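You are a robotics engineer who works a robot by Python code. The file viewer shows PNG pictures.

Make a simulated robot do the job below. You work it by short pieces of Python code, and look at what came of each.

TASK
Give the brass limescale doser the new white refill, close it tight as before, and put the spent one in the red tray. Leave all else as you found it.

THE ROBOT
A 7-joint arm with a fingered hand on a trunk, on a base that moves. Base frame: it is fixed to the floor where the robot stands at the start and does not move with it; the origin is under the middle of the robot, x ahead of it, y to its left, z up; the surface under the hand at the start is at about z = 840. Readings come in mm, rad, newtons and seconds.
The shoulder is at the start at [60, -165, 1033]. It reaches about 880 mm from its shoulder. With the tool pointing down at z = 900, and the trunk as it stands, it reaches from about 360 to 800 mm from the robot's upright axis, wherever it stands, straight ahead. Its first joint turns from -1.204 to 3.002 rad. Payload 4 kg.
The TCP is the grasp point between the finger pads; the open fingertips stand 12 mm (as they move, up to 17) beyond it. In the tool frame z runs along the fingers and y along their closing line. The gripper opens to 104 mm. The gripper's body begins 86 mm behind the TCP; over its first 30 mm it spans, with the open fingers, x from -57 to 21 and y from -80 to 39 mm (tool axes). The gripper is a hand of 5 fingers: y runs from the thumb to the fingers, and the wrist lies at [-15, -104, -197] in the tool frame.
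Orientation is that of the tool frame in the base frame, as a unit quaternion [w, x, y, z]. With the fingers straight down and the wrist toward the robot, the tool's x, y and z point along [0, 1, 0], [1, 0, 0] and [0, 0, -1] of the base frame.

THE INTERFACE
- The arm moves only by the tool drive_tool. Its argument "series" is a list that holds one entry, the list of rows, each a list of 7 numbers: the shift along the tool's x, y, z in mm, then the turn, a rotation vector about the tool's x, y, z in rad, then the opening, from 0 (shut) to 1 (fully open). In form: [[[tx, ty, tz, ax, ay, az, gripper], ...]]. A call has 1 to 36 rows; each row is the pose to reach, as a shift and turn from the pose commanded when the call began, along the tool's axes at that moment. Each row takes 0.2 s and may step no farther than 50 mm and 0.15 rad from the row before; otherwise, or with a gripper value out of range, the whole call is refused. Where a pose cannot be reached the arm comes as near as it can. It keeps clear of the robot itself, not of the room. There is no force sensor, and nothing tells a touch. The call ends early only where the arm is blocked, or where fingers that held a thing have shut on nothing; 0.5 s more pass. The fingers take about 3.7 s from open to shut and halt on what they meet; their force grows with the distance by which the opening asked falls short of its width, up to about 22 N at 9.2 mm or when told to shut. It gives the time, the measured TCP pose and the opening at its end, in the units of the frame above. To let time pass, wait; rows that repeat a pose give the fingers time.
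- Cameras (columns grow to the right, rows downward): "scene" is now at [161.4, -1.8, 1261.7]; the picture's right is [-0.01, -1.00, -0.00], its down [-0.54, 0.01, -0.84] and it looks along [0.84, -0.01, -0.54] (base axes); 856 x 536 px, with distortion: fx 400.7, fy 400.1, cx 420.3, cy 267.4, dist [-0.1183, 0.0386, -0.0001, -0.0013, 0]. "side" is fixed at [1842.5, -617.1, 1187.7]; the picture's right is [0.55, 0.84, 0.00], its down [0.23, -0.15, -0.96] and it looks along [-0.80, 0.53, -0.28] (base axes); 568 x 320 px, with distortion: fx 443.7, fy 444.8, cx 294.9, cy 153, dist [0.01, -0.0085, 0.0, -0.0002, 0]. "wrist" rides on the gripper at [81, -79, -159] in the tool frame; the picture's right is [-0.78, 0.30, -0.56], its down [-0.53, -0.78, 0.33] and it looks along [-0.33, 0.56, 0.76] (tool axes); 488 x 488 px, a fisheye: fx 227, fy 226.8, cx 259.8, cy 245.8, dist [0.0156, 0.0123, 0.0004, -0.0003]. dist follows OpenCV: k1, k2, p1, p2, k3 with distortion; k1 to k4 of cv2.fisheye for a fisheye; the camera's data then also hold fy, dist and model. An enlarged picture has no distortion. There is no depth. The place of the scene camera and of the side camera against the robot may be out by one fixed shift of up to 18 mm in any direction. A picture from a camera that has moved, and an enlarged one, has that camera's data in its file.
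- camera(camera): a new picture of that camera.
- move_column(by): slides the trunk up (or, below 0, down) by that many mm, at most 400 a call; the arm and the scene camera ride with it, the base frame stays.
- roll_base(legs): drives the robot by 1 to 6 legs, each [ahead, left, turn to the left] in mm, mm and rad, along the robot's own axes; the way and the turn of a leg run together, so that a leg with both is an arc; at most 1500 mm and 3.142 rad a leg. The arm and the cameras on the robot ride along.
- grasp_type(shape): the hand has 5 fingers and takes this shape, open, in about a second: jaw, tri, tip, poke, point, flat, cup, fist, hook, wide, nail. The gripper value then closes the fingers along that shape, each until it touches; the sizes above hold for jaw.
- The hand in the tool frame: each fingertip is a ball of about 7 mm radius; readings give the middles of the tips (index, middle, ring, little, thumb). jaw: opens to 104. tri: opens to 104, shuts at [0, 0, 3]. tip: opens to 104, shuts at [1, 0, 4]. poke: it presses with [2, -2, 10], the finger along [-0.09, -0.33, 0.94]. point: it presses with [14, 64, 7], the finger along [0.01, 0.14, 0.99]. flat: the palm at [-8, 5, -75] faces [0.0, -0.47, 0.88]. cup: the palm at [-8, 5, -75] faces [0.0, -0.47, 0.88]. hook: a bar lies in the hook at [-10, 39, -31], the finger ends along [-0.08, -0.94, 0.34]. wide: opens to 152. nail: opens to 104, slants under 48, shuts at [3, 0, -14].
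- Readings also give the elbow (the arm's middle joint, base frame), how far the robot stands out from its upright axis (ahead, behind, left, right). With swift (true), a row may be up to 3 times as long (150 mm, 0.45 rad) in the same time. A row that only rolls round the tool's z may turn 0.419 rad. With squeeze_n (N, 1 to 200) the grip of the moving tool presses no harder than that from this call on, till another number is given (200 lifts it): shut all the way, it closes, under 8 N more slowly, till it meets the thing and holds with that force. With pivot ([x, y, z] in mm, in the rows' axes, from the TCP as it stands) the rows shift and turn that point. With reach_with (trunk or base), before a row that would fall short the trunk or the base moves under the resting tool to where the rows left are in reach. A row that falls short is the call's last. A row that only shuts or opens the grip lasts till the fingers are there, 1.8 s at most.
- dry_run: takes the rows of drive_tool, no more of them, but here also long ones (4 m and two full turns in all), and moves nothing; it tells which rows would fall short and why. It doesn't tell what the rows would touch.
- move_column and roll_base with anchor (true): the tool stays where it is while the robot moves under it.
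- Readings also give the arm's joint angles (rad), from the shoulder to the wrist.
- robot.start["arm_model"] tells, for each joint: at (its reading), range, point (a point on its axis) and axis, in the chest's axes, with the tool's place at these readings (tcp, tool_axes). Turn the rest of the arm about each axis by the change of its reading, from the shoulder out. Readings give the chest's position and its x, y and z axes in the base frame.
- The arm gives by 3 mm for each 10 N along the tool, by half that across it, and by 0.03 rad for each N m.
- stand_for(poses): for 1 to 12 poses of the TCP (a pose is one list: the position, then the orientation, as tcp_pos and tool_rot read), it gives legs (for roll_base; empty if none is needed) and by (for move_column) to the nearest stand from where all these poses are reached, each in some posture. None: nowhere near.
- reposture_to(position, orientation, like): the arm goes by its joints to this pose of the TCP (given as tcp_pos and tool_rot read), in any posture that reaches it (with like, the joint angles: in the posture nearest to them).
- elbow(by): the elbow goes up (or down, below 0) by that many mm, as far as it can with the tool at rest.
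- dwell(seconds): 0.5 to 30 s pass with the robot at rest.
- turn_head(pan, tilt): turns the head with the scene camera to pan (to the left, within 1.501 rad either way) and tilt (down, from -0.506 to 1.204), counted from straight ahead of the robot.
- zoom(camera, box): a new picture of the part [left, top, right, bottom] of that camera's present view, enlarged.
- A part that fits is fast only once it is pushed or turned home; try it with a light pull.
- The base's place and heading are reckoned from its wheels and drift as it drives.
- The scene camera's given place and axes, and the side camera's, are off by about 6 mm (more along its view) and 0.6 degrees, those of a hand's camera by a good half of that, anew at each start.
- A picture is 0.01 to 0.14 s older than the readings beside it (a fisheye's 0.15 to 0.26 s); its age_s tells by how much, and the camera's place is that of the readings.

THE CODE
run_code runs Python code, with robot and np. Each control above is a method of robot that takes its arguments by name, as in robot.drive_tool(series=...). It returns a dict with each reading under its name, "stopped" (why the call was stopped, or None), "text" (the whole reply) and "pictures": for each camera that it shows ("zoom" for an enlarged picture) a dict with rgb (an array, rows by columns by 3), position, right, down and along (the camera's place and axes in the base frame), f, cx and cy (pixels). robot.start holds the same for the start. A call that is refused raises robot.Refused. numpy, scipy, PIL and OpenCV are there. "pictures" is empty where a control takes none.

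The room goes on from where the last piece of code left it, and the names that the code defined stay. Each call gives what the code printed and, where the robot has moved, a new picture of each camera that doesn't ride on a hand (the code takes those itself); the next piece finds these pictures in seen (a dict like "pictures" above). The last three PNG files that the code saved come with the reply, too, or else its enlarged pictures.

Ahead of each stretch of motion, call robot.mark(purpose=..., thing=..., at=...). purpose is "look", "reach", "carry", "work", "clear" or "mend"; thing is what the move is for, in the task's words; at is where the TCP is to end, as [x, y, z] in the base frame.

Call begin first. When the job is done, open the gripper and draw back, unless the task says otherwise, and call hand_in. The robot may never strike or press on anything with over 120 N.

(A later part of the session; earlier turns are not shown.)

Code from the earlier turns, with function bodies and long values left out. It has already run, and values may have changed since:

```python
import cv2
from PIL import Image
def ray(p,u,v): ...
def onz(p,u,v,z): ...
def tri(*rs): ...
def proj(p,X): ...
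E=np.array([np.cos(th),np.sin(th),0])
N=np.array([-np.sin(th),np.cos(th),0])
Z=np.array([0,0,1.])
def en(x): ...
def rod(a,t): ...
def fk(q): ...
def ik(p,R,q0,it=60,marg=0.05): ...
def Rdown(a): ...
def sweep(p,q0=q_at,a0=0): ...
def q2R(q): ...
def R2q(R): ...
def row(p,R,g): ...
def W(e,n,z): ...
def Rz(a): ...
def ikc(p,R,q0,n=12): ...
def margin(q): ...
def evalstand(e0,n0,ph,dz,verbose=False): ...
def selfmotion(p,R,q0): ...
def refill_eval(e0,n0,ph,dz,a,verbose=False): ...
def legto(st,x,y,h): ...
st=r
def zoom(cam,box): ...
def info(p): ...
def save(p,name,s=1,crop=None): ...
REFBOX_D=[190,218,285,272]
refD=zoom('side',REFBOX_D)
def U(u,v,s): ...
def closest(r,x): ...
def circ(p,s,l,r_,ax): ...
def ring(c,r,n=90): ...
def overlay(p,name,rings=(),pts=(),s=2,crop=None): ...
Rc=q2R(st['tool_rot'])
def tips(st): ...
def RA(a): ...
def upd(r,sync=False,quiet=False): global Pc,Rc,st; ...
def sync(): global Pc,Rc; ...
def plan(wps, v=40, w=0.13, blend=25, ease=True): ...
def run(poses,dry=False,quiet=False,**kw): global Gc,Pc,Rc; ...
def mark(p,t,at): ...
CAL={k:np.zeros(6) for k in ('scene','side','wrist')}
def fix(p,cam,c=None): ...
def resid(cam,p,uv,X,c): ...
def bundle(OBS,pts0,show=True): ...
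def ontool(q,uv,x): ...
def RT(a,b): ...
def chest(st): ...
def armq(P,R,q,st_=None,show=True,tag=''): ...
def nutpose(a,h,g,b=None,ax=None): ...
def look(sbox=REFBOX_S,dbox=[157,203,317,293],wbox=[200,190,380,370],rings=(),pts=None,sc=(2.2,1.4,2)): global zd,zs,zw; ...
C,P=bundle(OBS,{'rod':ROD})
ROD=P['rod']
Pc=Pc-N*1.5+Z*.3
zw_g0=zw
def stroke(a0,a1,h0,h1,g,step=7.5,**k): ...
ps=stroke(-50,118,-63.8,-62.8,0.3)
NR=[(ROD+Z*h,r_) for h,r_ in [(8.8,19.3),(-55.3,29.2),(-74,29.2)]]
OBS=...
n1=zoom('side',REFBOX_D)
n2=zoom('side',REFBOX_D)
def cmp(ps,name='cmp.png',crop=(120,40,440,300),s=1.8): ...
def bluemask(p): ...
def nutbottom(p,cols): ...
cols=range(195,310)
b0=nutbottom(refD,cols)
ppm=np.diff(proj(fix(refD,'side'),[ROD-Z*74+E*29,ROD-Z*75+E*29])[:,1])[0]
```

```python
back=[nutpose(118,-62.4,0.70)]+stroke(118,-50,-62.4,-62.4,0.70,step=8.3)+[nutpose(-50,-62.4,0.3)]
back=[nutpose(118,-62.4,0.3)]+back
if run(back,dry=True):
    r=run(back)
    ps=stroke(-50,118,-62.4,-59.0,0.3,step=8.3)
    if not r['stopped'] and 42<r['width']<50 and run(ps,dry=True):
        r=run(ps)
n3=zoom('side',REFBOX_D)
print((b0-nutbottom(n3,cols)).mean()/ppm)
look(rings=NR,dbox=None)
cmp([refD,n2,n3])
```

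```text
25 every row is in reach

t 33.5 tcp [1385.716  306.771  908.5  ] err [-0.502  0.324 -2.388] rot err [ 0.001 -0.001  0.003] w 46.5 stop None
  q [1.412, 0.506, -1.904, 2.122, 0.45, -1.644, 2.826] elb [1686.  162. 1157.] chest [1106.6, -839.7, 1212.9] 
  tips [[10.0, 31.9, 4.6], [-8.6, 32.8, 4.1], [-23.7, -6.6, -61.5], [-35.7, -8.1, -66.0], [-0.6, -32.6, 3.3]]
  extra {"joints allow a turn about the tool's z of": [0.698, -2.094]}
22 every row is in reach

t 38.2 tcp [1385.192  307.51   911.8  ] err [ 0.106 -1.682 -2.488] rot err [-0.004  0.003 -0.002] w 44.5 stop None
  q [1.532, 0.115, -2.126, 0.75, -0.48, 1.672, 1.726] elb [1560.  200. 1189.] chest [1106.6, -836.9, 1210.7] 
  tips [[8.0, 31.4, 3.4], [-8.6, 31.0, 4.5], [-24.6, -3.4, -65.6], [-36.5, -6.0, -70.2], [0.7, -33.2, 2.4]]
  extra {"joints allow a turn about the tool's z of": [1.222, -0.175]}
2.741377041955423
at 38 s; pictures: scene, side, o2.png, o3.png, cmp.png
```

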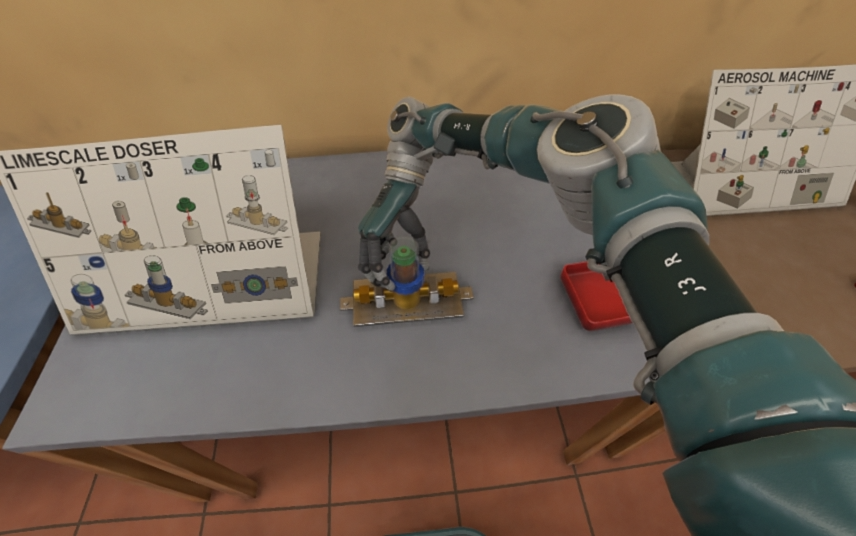

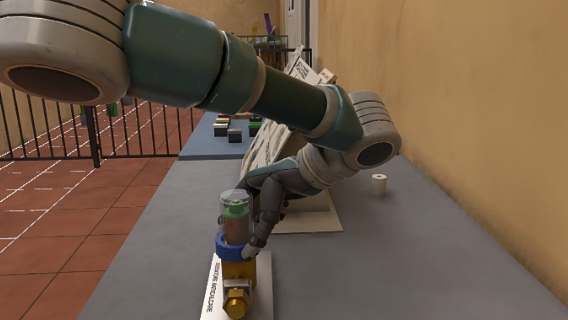

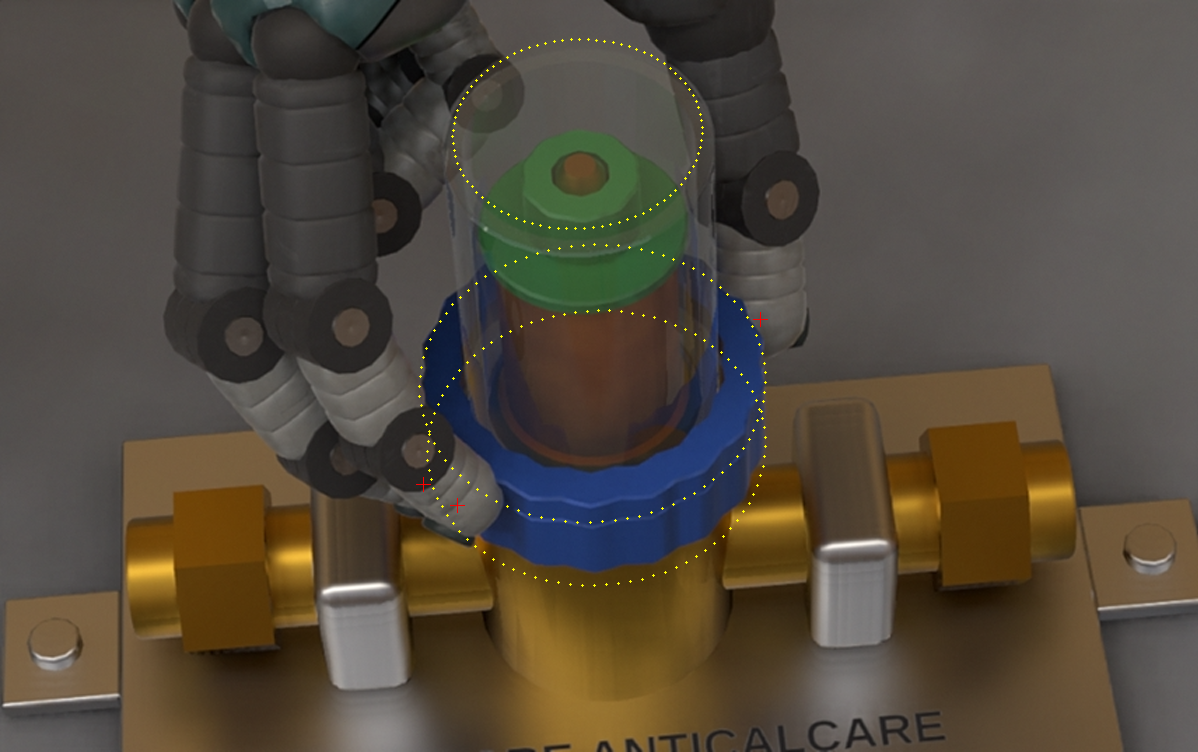

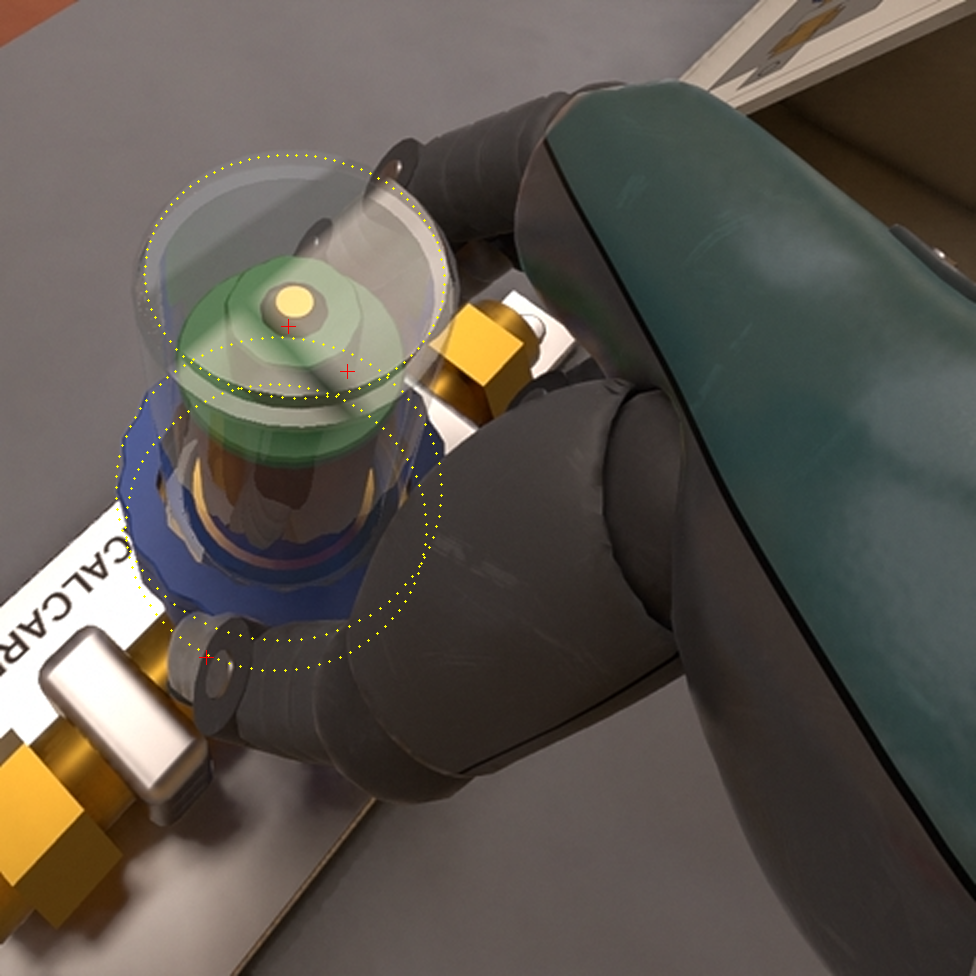

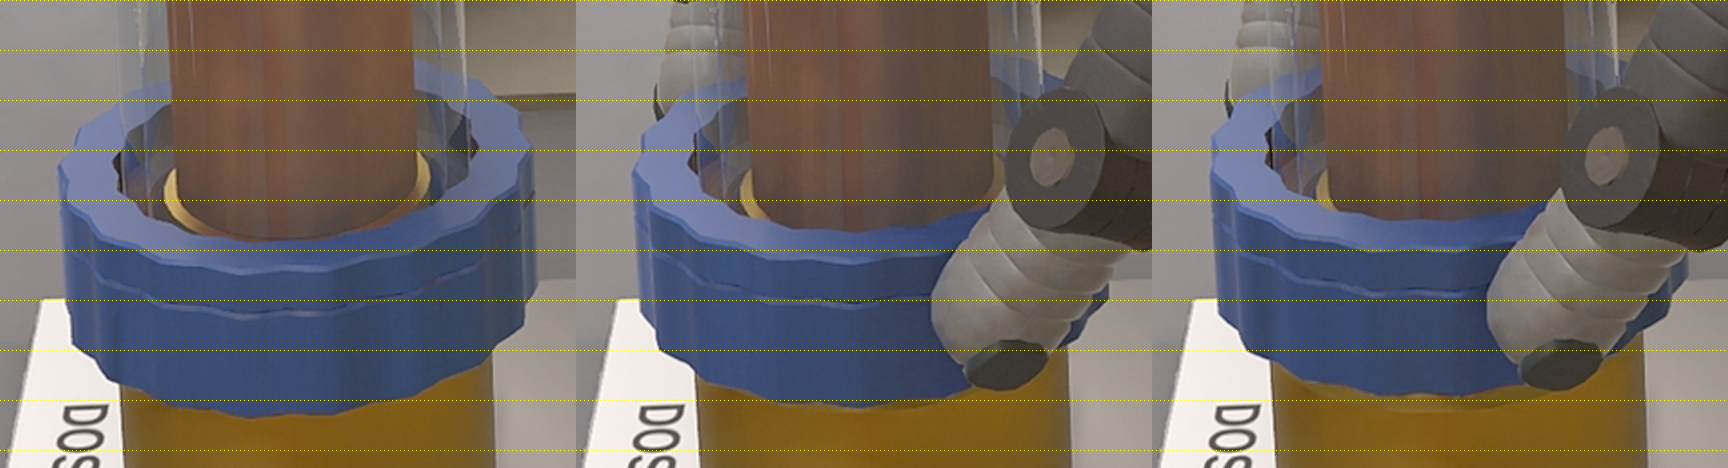

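```python
OBS+=[('wrist',zw,U(294,301,2),'rod',.8),('scene',zs,U(579,166,1.4),'rod',.7)]
Pc=Pc-Z*1.6
h=-60.6
back=[nutpose(118,-59,0.70)]+stroke(118,-50,h,h,0.70,step=8.3)+[nutpose(-50,h,0.3)]
back[0]=(Pc,Rc,0.70)
if run(back,dry=True):
    r=run(back);zw_g=zoom('wrist',[200,190,380,370])
    ps=stroke(-50,118,h,h+3.4,0.3,step=8.3)
    if not r['stopped'] and 42<r['width']<50 and run(ps,dry=True):
        r=run(ps)
n4=zoom('side',REFBOX_D)
print((b0-nutbottom(n4,cols)).mean()/ppm)
look(rings=NR,dbox=None)
cmp([refD,n3,n4])
```

```text
24 every row is in reach

t 45.5 tcp [1385.345  304.965  913.6  ] err [-0.873 -1.483  0.912] rot err [-0.003  0.004  0.001] w 46.5 stop None
  q [1.443, 0.504, -1.92, 2.131, 0.476, -1.637, 2.843] elb [1686.  160. 1166.] chest [1108.2, -839.6, 1213.4] 
  tips [[9.5, 32.4, 4.2], [-9.5, 31.9, 3.6], [-23.8, -6.4, -61.6], [-36.0, -8.0, -67.0], [0.0, -32.2, 2.4]]
  extra {"joints allow a turn about the tool's z of": [0.698, -2.094]}
22 every row is in reach

t 50.3 tcp [1384.262  310.425  915.8  ] err [-0.824  1.233 -0.288] rot err [-0.001  0.007 -0.001] w 44.9 stop None
  q [1.527, 0.126, -2.086, 0.756, -0.511, 1.677, 1.74] elb [1564.  198. 1187.] chest [1106.6, -837.8, 1212.3] 
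  tips [[8.8, 31.1, 4.0], [-9.7, 31.0, 3.8], [-25.0, -3.9, -66.1], [-37.0, -4.7, -70.4], [-0.6, -34.1, 3.7]]
  extra {"joints allow a turn about the tool's z of": [1.222, -0.175]}
4.163375661066996
at 50 s; pictures: scene, side, o2.png, o3.png, cmp.png
```

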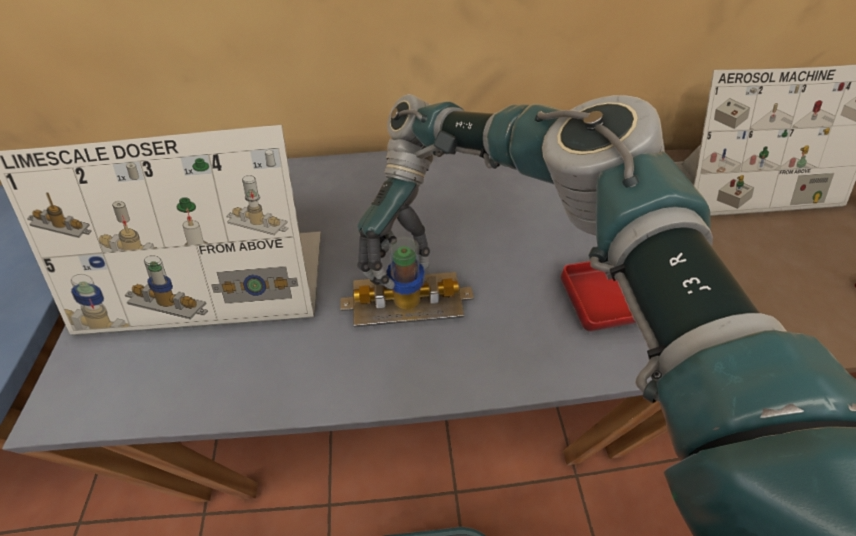

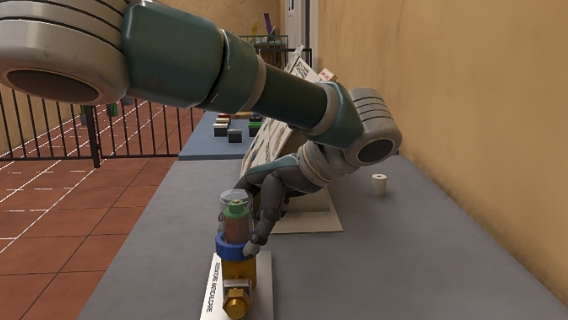

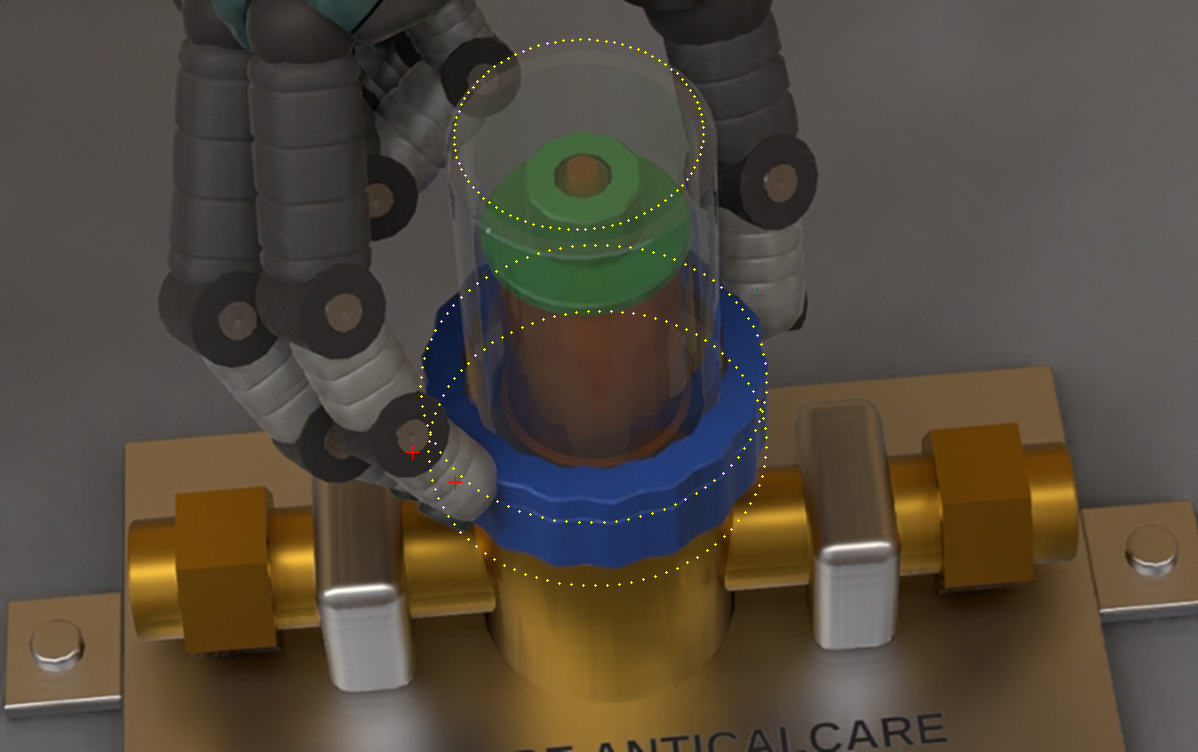

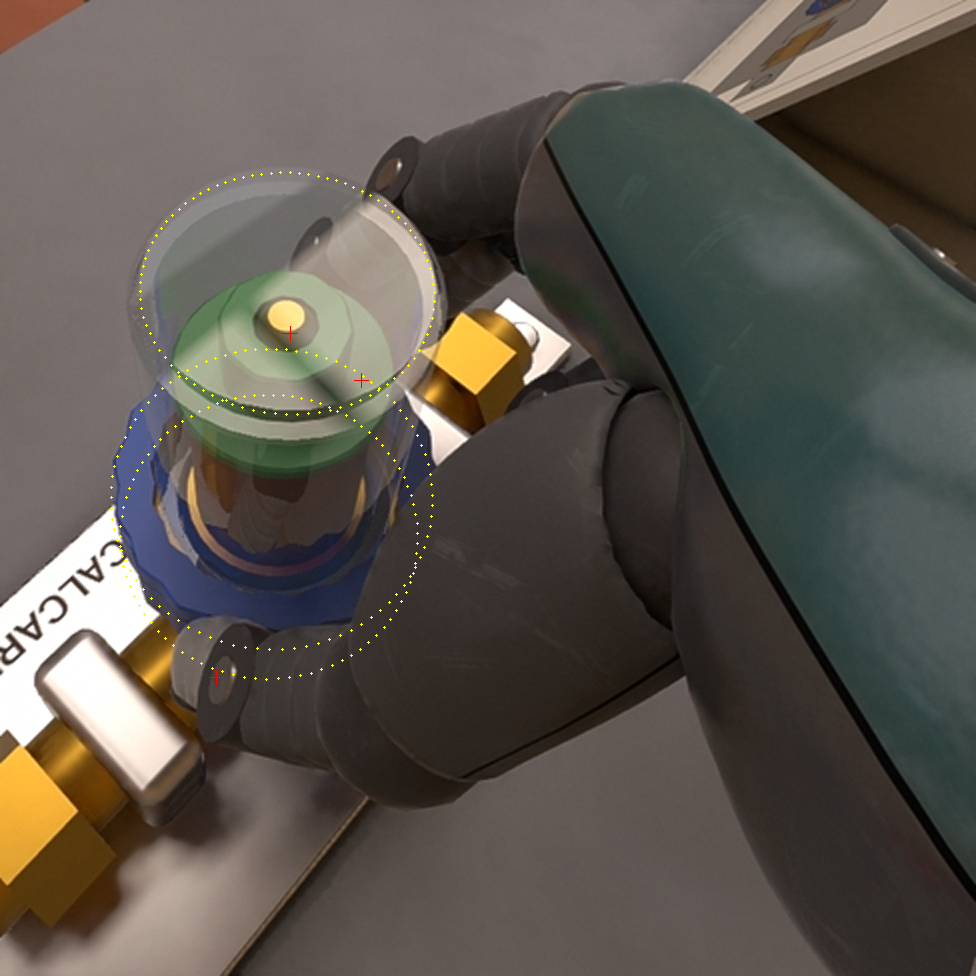

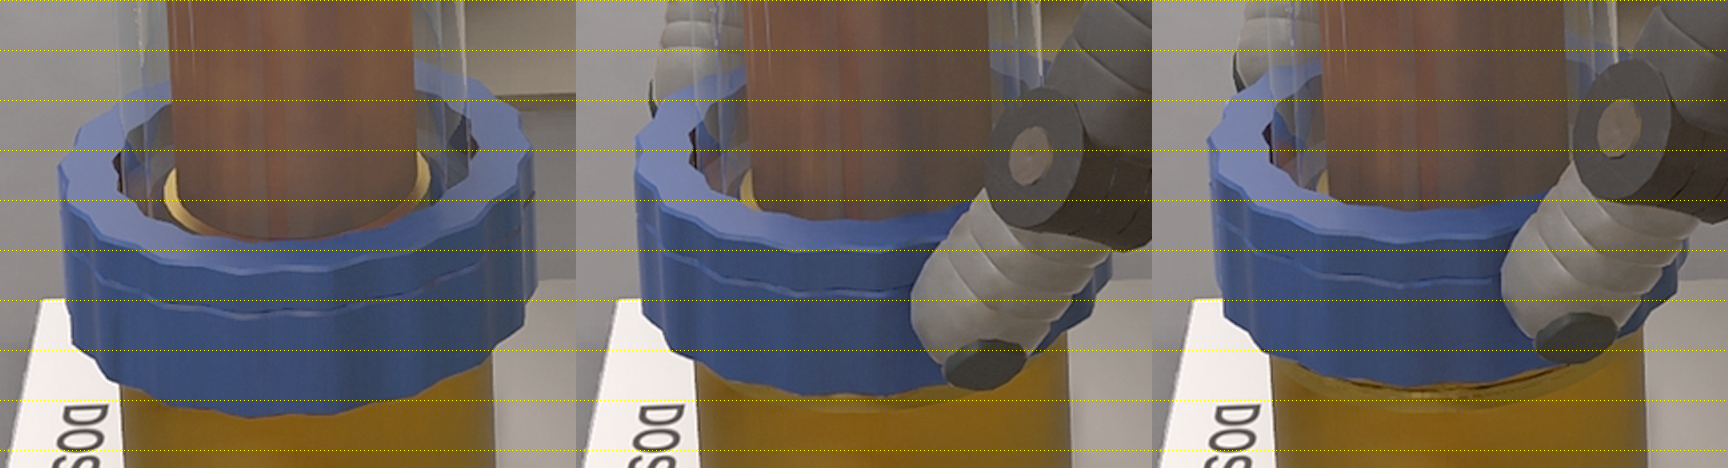

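```python
OBS+=[('wrist',zw,U(286,316,2),'rod',.8),('scene',zs,U(581,168,1.4),'rod',.7)]
Pc=Pc-Z*0.8
h=-59.2
back=[(Pc,Rc,0.70)]+stroke(118,-50,h,h,0.70,step=8.3)+[nutpose(-50,h,0.3)]
if run(back,dry=True):
    r=run(back);zw_g=zoom('wrist',[200,190,380,370])
    ps=stroke(-50,95,h,h+3.4,0.3,step=8.3)
    if not r['stopped'] and 42<r['width']<50 and run(ps,dry=True):
        r=run(ps)
n5=zoom('side',REFBOX_D)
print((b0-nutbottom(n5,cols))[:35].mean()/ppm)
look(rings=NR,dbox=None)
cmp([refD,n4,n5])
```

```text
24 every row is in reach

t 57.4 tcp [1385.114  307.238  914.7  ] err [-1.104  0.79   0.612] rot err [0.004 0.002 0.004] w 48.1 stop None
  q [1.471, 0.497, -1.943, 2.135, 0.489, -1.63, 2.862] elb [1684.  161. 1177.] chest [1106.8, -838.8, 1212.1] 
  tips [[9.0, 32.4, 3.8], [-9.1, 32.7, 4.0], [-23.7, -6.8, -59.6], [-36.2, -7.6, -65.6], [-0.1, -31.4, 3.1]]
  extra {"joints allow a turn about the tool's z of": [0.698, -2.094]}
19 every row is in reach

t 61.6 tcp [1385.736  307.354  918.4  ] err [ 0.056 -1.889  0.912] rot err [-0.001  0.003  0.003] w 45.1 stop None
  q [1.625, 0.305, -2.189, 1.03, -0.321, 1.333, 1.963] elb [1627.  186. 1218.] chest [1105.7, -837.4, 1209.9] 
  tips [[9.0, 31.2, 4.1], [-9.2, 31.0, 3.5], [-25.1, -4.0, -66.2], [-36.6, -6.3, -70.9], [-0.2, -33.0, 2.9]]
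  extra {"joints allow a turn about the tool's z of": [0.873, -0.524]}
5.319054366526088
at 62 s; pictures: scene, side, o2.png, o3.png, cmp.png
```

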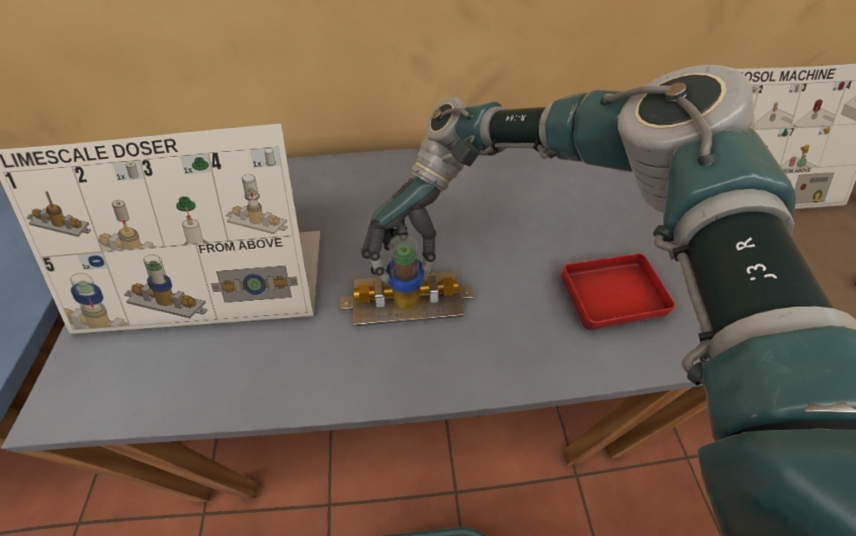

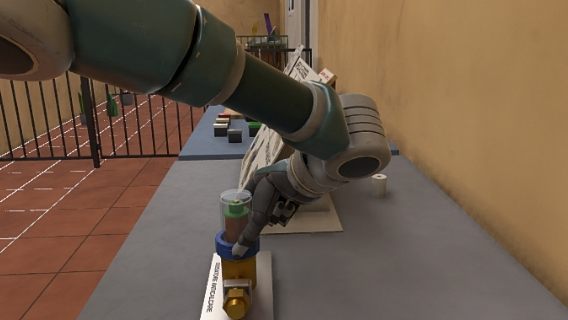

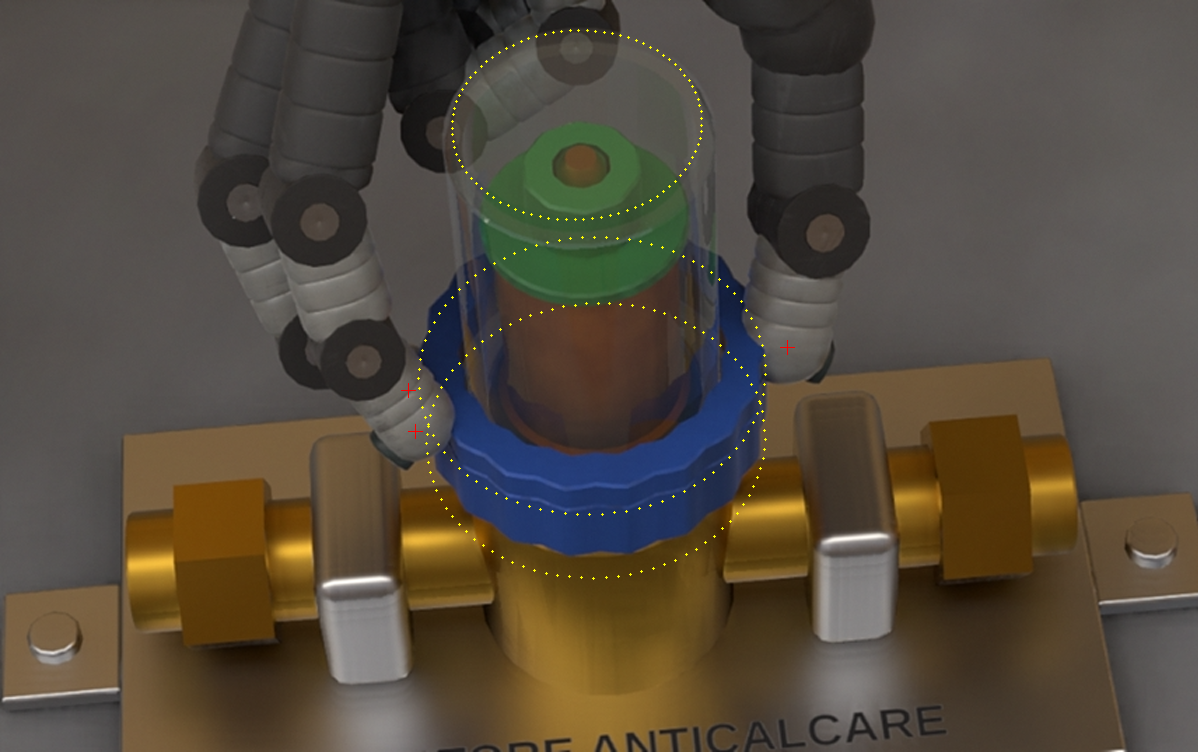

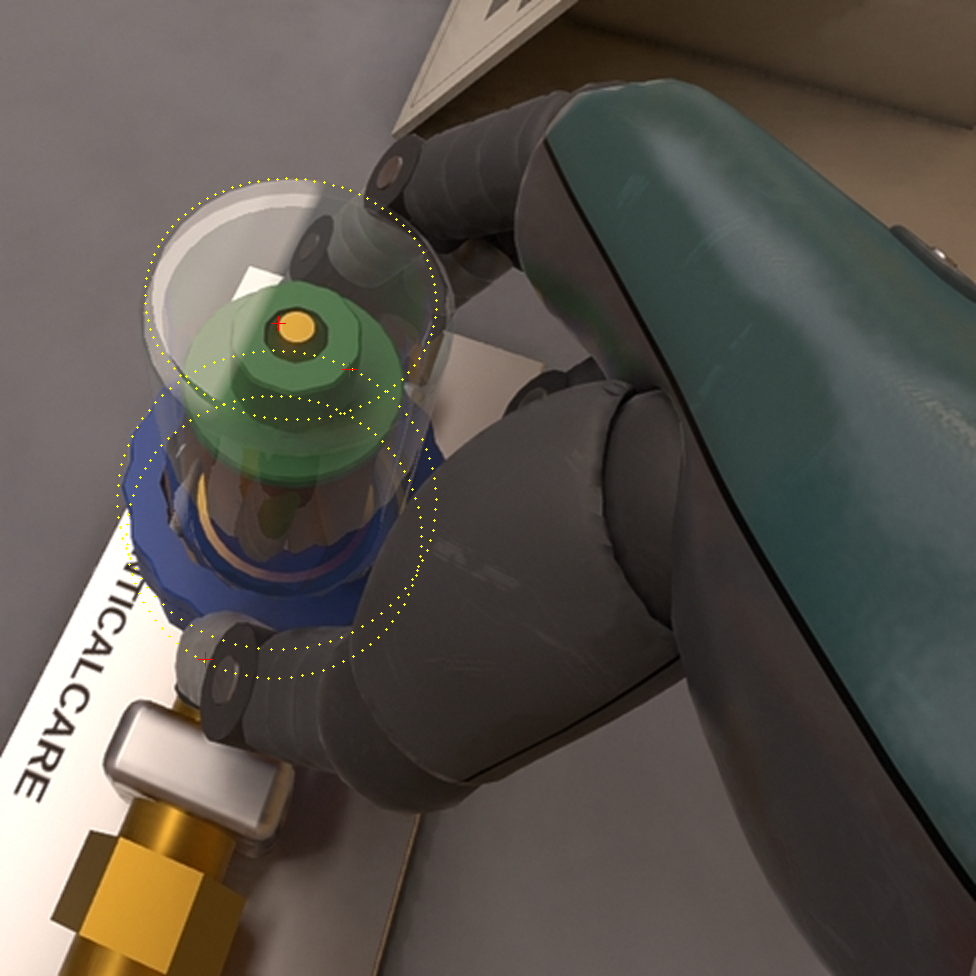

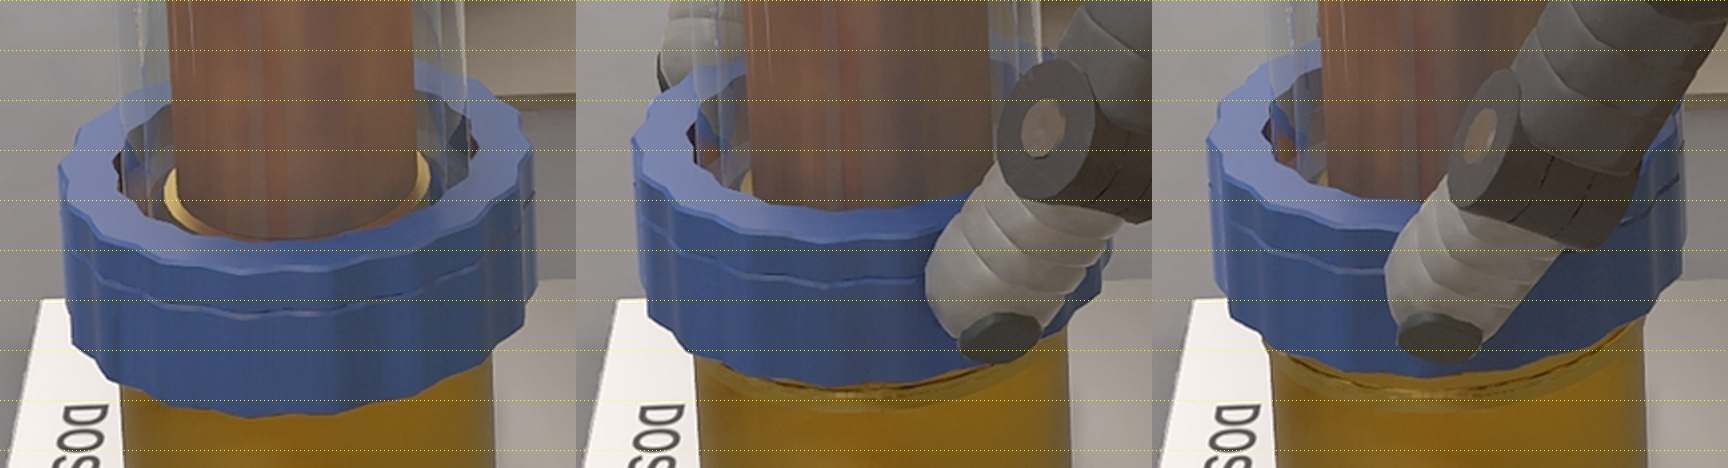

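```python
OBS+=[('wrist',zw,U(296,326,2),'rod',.8),('scene',zs,U(580,158,1.4),'rod',.7),('scene',zs,U(789,340,1.4),tips(st)[4],1.0)]
h=-58.2
back=[(Pc,Rc,0.70)]+stroke(95,-50,h,h,0.70,step=8.3)+[nutpose(-50,h,0.3)]
Pc=Pc-Z*0.3;back[0]=(Pc,Rc,.7)
if run(back,dry=True):
    r=run(back);zw_g=zoom('wrist',[200,190,380,370])
    ps=stroke(-50,100,h,h+3.4,0.3,step=8.3)
    if not r['stopped'] and 42<r['width']<50 and run(ps,dry=True):
        r=run(ps)
n6=zoom('side',REFBOX_D)
print((b0-nutbottom(n6,cols))[:45].mean()/ppm)
look(rings=NR,dbox=None)
cmp([refD,n5,n6])
```

```text
21 every row is in reach

t 68.1 tcp [1386.404  305.324  916.2  ] err [ 0.186 -1.124  1.112] rot err [0.003 0.002 0.007] w 46.8 stop None
  q [1.381, 0.529, -1.847, 2.14, 0.436, -1.667, 2.782] elb [1692.  153. 1151.] chest [1106.9, -838.8, 1212.9] 
  tips [[8.4, 31.8, 4.1], [-9.1, 32.1, 4.1], [-25.0, -6.7, -60.2], [-36.1, -8.4, -66.1], [0.6, -32.3, 3.1]]
  extra {"joints allow a turn about the tool's z of": [0.698, -2.094]}
20 every row is in reach

t 72.5 tcp [1385.349  309.083  918.7  ] err [-0.201 -0.169  0.212] rot err [-0.003 -0.003  0.002] w 45.0 stop None
  q [1.623, 0.253, -2.211, 0.969, -0.316, 1.407, 1.904] elb [1608.  190. 1217.] chest [1106.4, -837.6, 1210.9] 
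  tips [[8.6, 30.9, 4.4], [-10.1, 31.7, 4.1], [-25.4, -3.9, -64.8], [-37.4, -5.4, -70.8], [-0.5, -32.5, 3.1]]
  extra {"joints allow a turn about the tool's z of": [1.047, -0.524]}
6.472229827580865
at 72 s; pictures: scene, side, o2.png, o3.png, cmp.png
```

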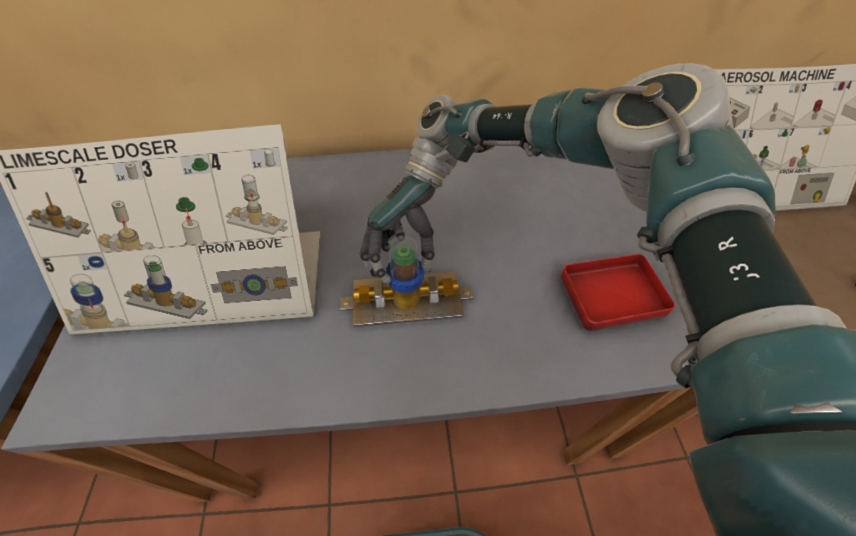

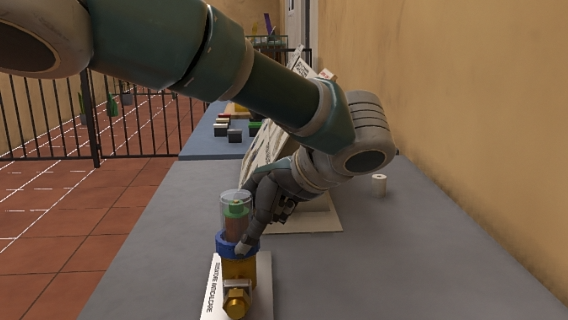

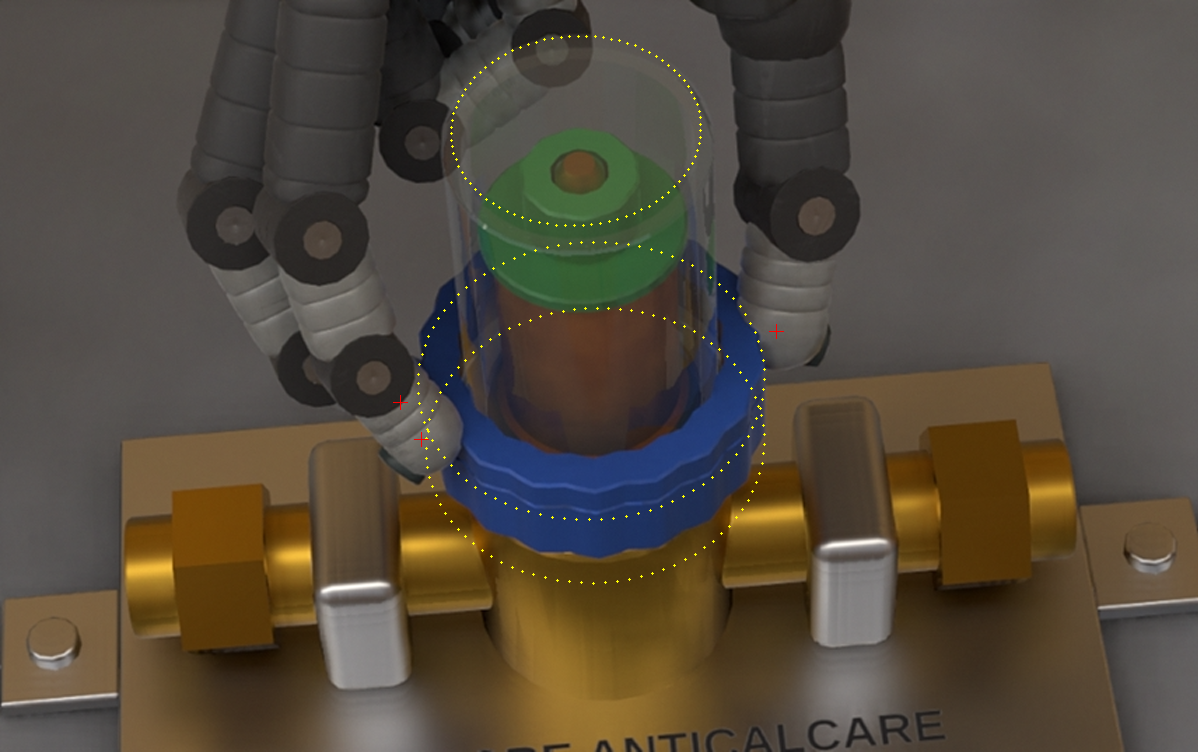

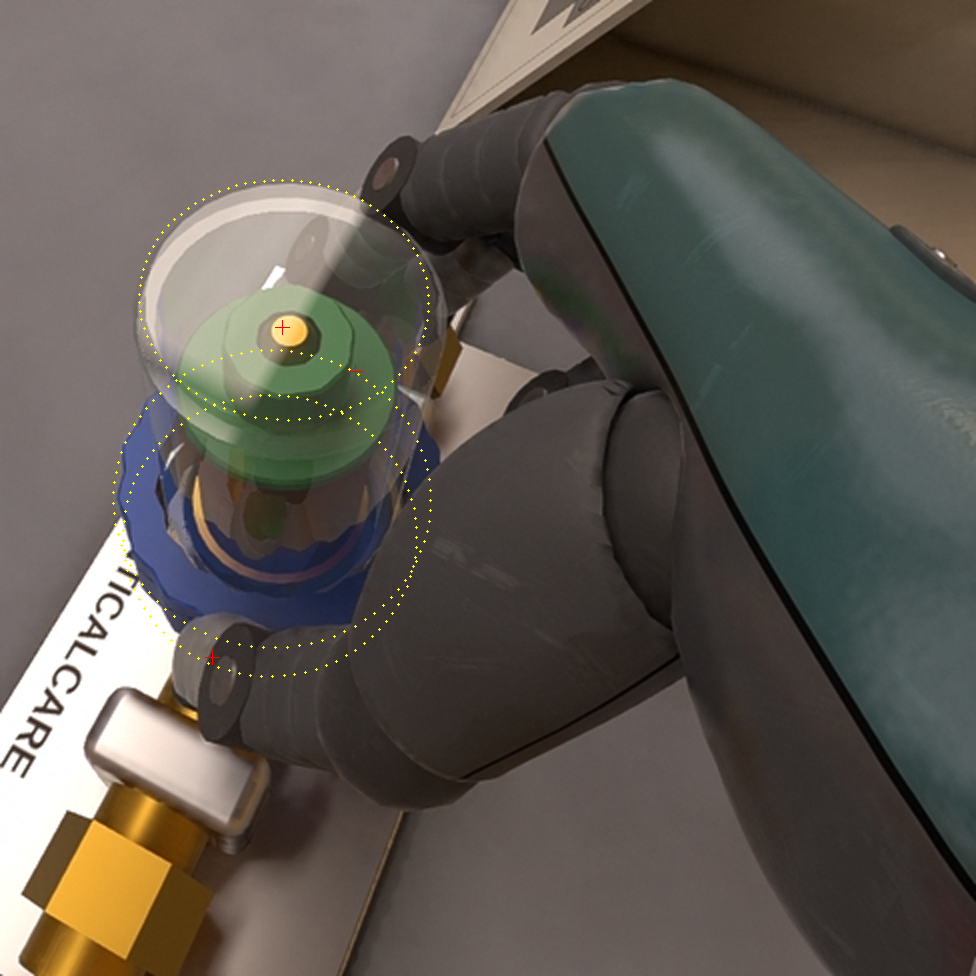

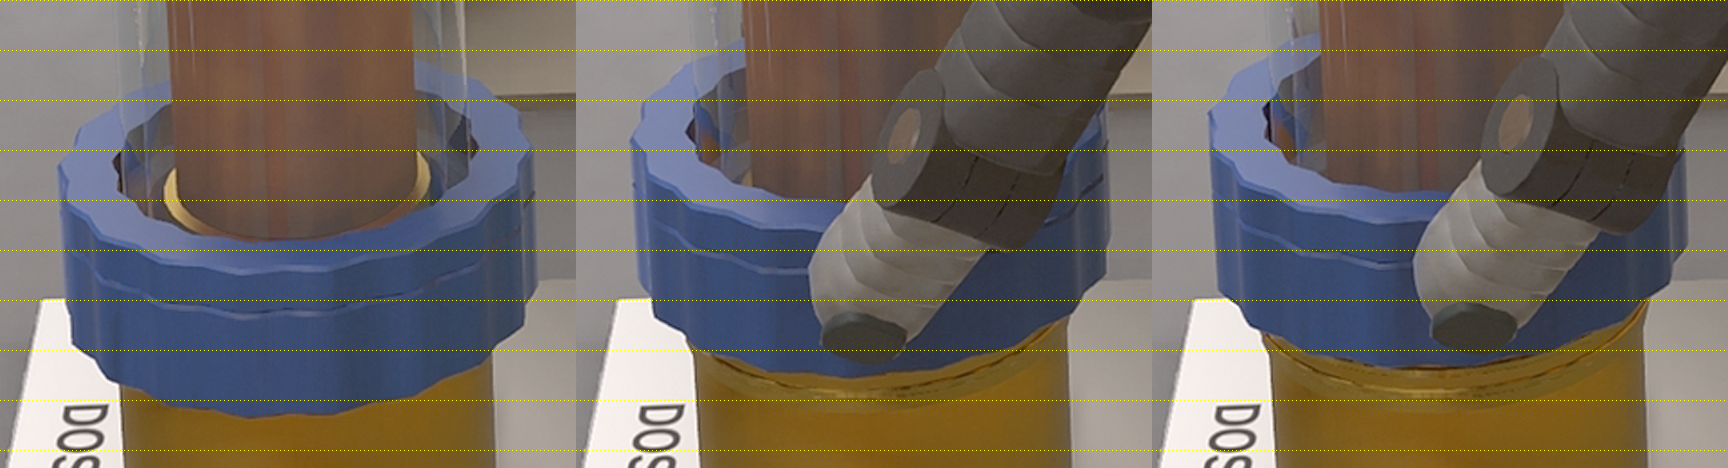

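```python
OBS+=[('wrist',zw,U(289,330,2),'rod',.8),('scene',zs,U(579,164,1.4),'rod',.7),('scene',zs,U(784,324,1.4),tips(st)[4],1.0)]
r=run([nutpose(100,h+6.2,0.3)])
n7=zoom('side',REFBOX_D)
print((b0-nutbottom(n7,cols))[:45].mean()/ppm)
cmp([refD,n6,n7])
```

```text
t 73.0 tcp [1385.505  309.627  918.3  ] err [-0.045  0.375 -2.988] rot err [-0.002 -0.002 -0.001] w 45.0 stop None
  q [1.627, 0.255, -2.211, 0.974, -0.316, 1.403, 1.908] elb [1610.  190. 1215.] chest [1106.8, -837.3, 1210.8] 
  tips [[8.6, 30.9, 4.4], [-10.1, 31.7, 4.1], [-25.4, -3.9, -64.8], [-37.4, -5.4, -70.8], [-0.5, -32.5, 3.1]]
  extra {"joints allow a turn about the tool's z of": [1.047, -0.524]}
6.483221277678034
at 73 s; pictures: scene, side, cmp.png
```

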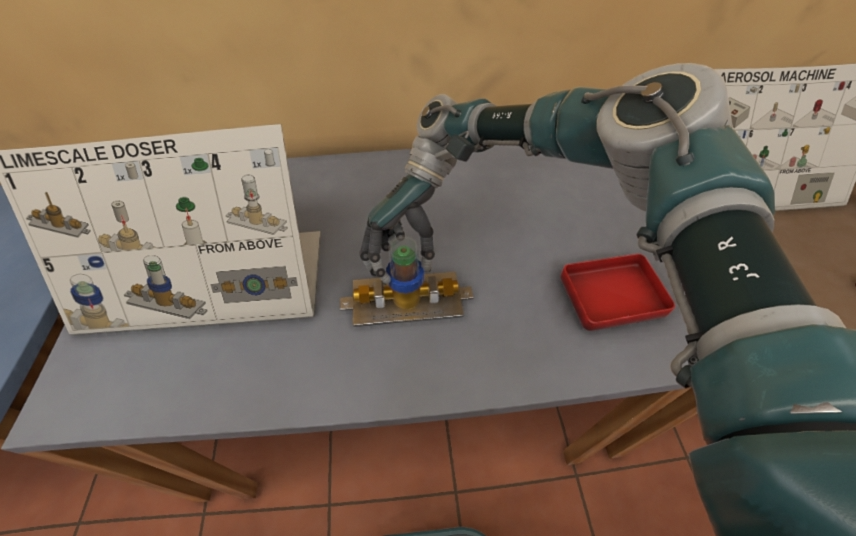

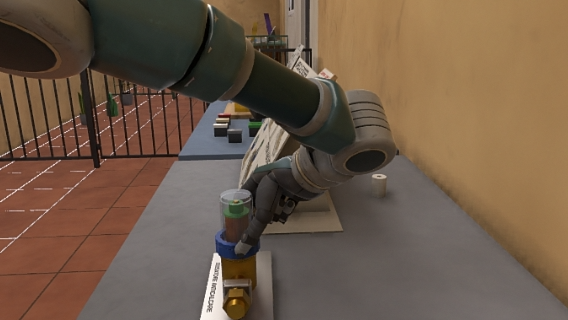

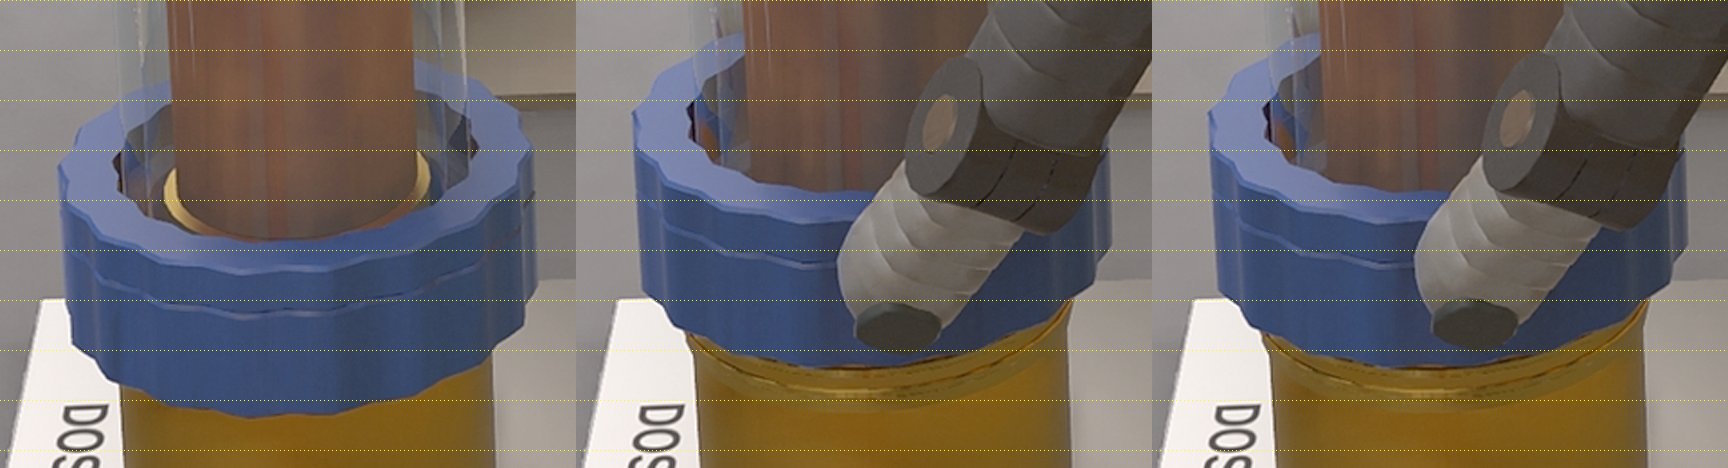

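```python
def err(): return np.array(st['tcp_pos'])-Pc
def unscrew(a_from,h,a_to=118,lift=4.6):
    global Pc,zw_g
    back=[(Pc,Rc,0.70)]+stroke(a_from,-50,h,h,0.70,step=8.3)
    if not run(back,dry=True): return
    r=run(back)
    if r['stopped']: return
    e=err()-W(-.4,-.5,.6)
    Pc=Pc+e*(0.7 if np.linalg.norm(e)>1.8 else 0.3)
    ps=[nutpose(-50,h,0.62),nutpose(-50,h,0.3)]+stroke(-50,a_to,h,h+lift,0.3,step=8.3)
    if run(ps,dry=True): run(ps)
Pc=Pc-Z*2.8
h=-57.3
unscrew(100,h)
n8=zoom('side',REFBOX_D)
print((b0-nutbottom(n8,cols)).mean()/ppm)
look(rings=NR,dbox=None)
cmp([refD,n7,n8])
```

```text
21 every row is in reach

t 78.5 tcp [1387.024  303.38   920.9  ] err [ 0.806 -3.067  4.912] rot err [-0.004  0.004  0.005] w 73.9 stop None
  q [1.398, 0.529, -1.85, 2.143, 0.461, -1.663, 2.784] elb [1695.  153. 1156.] chest [1105.6, -838.3, 1213.2] 
  tips [[8.3, 43.0, 4.2], [-7.7, 43.2, 4.6], [-25.4, -7.3, -55.1], [-37.0, -7.9, -62.2], [0.6, -45.4, 3.0]]
  extra {"joints allow a turn about the tool's z of": [0.698, -2.094]}
24 every row is in reach

t 84.5 tcp [1385.095  307.685  919.3  ] err [ 0.009 -1.507 -1.288] rot err [-0.005 -0.001  0.007] w 44.6 stop None
  q [1.55, 0.108, -2.14, 0.752, -0.463, 1.684, 1.73] elb [1560.  200. 1194.] chest [1106.6, -838.6, 1210.7] 
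  tips [[8.1, 31.3, 3.8], [-7.6, 31.4, 4.2], [-24.5, -5.0, -66.1], [-37.4, -5.2, -71.6], [0.9, -32.6, 3.0]]
  extra {"joints allow a turn about the tool's z of": [1.222, -0.175]}
8.096729265342233
at 84 s; pictures: scene, side, o2.png, o3.png, cmp.png
```

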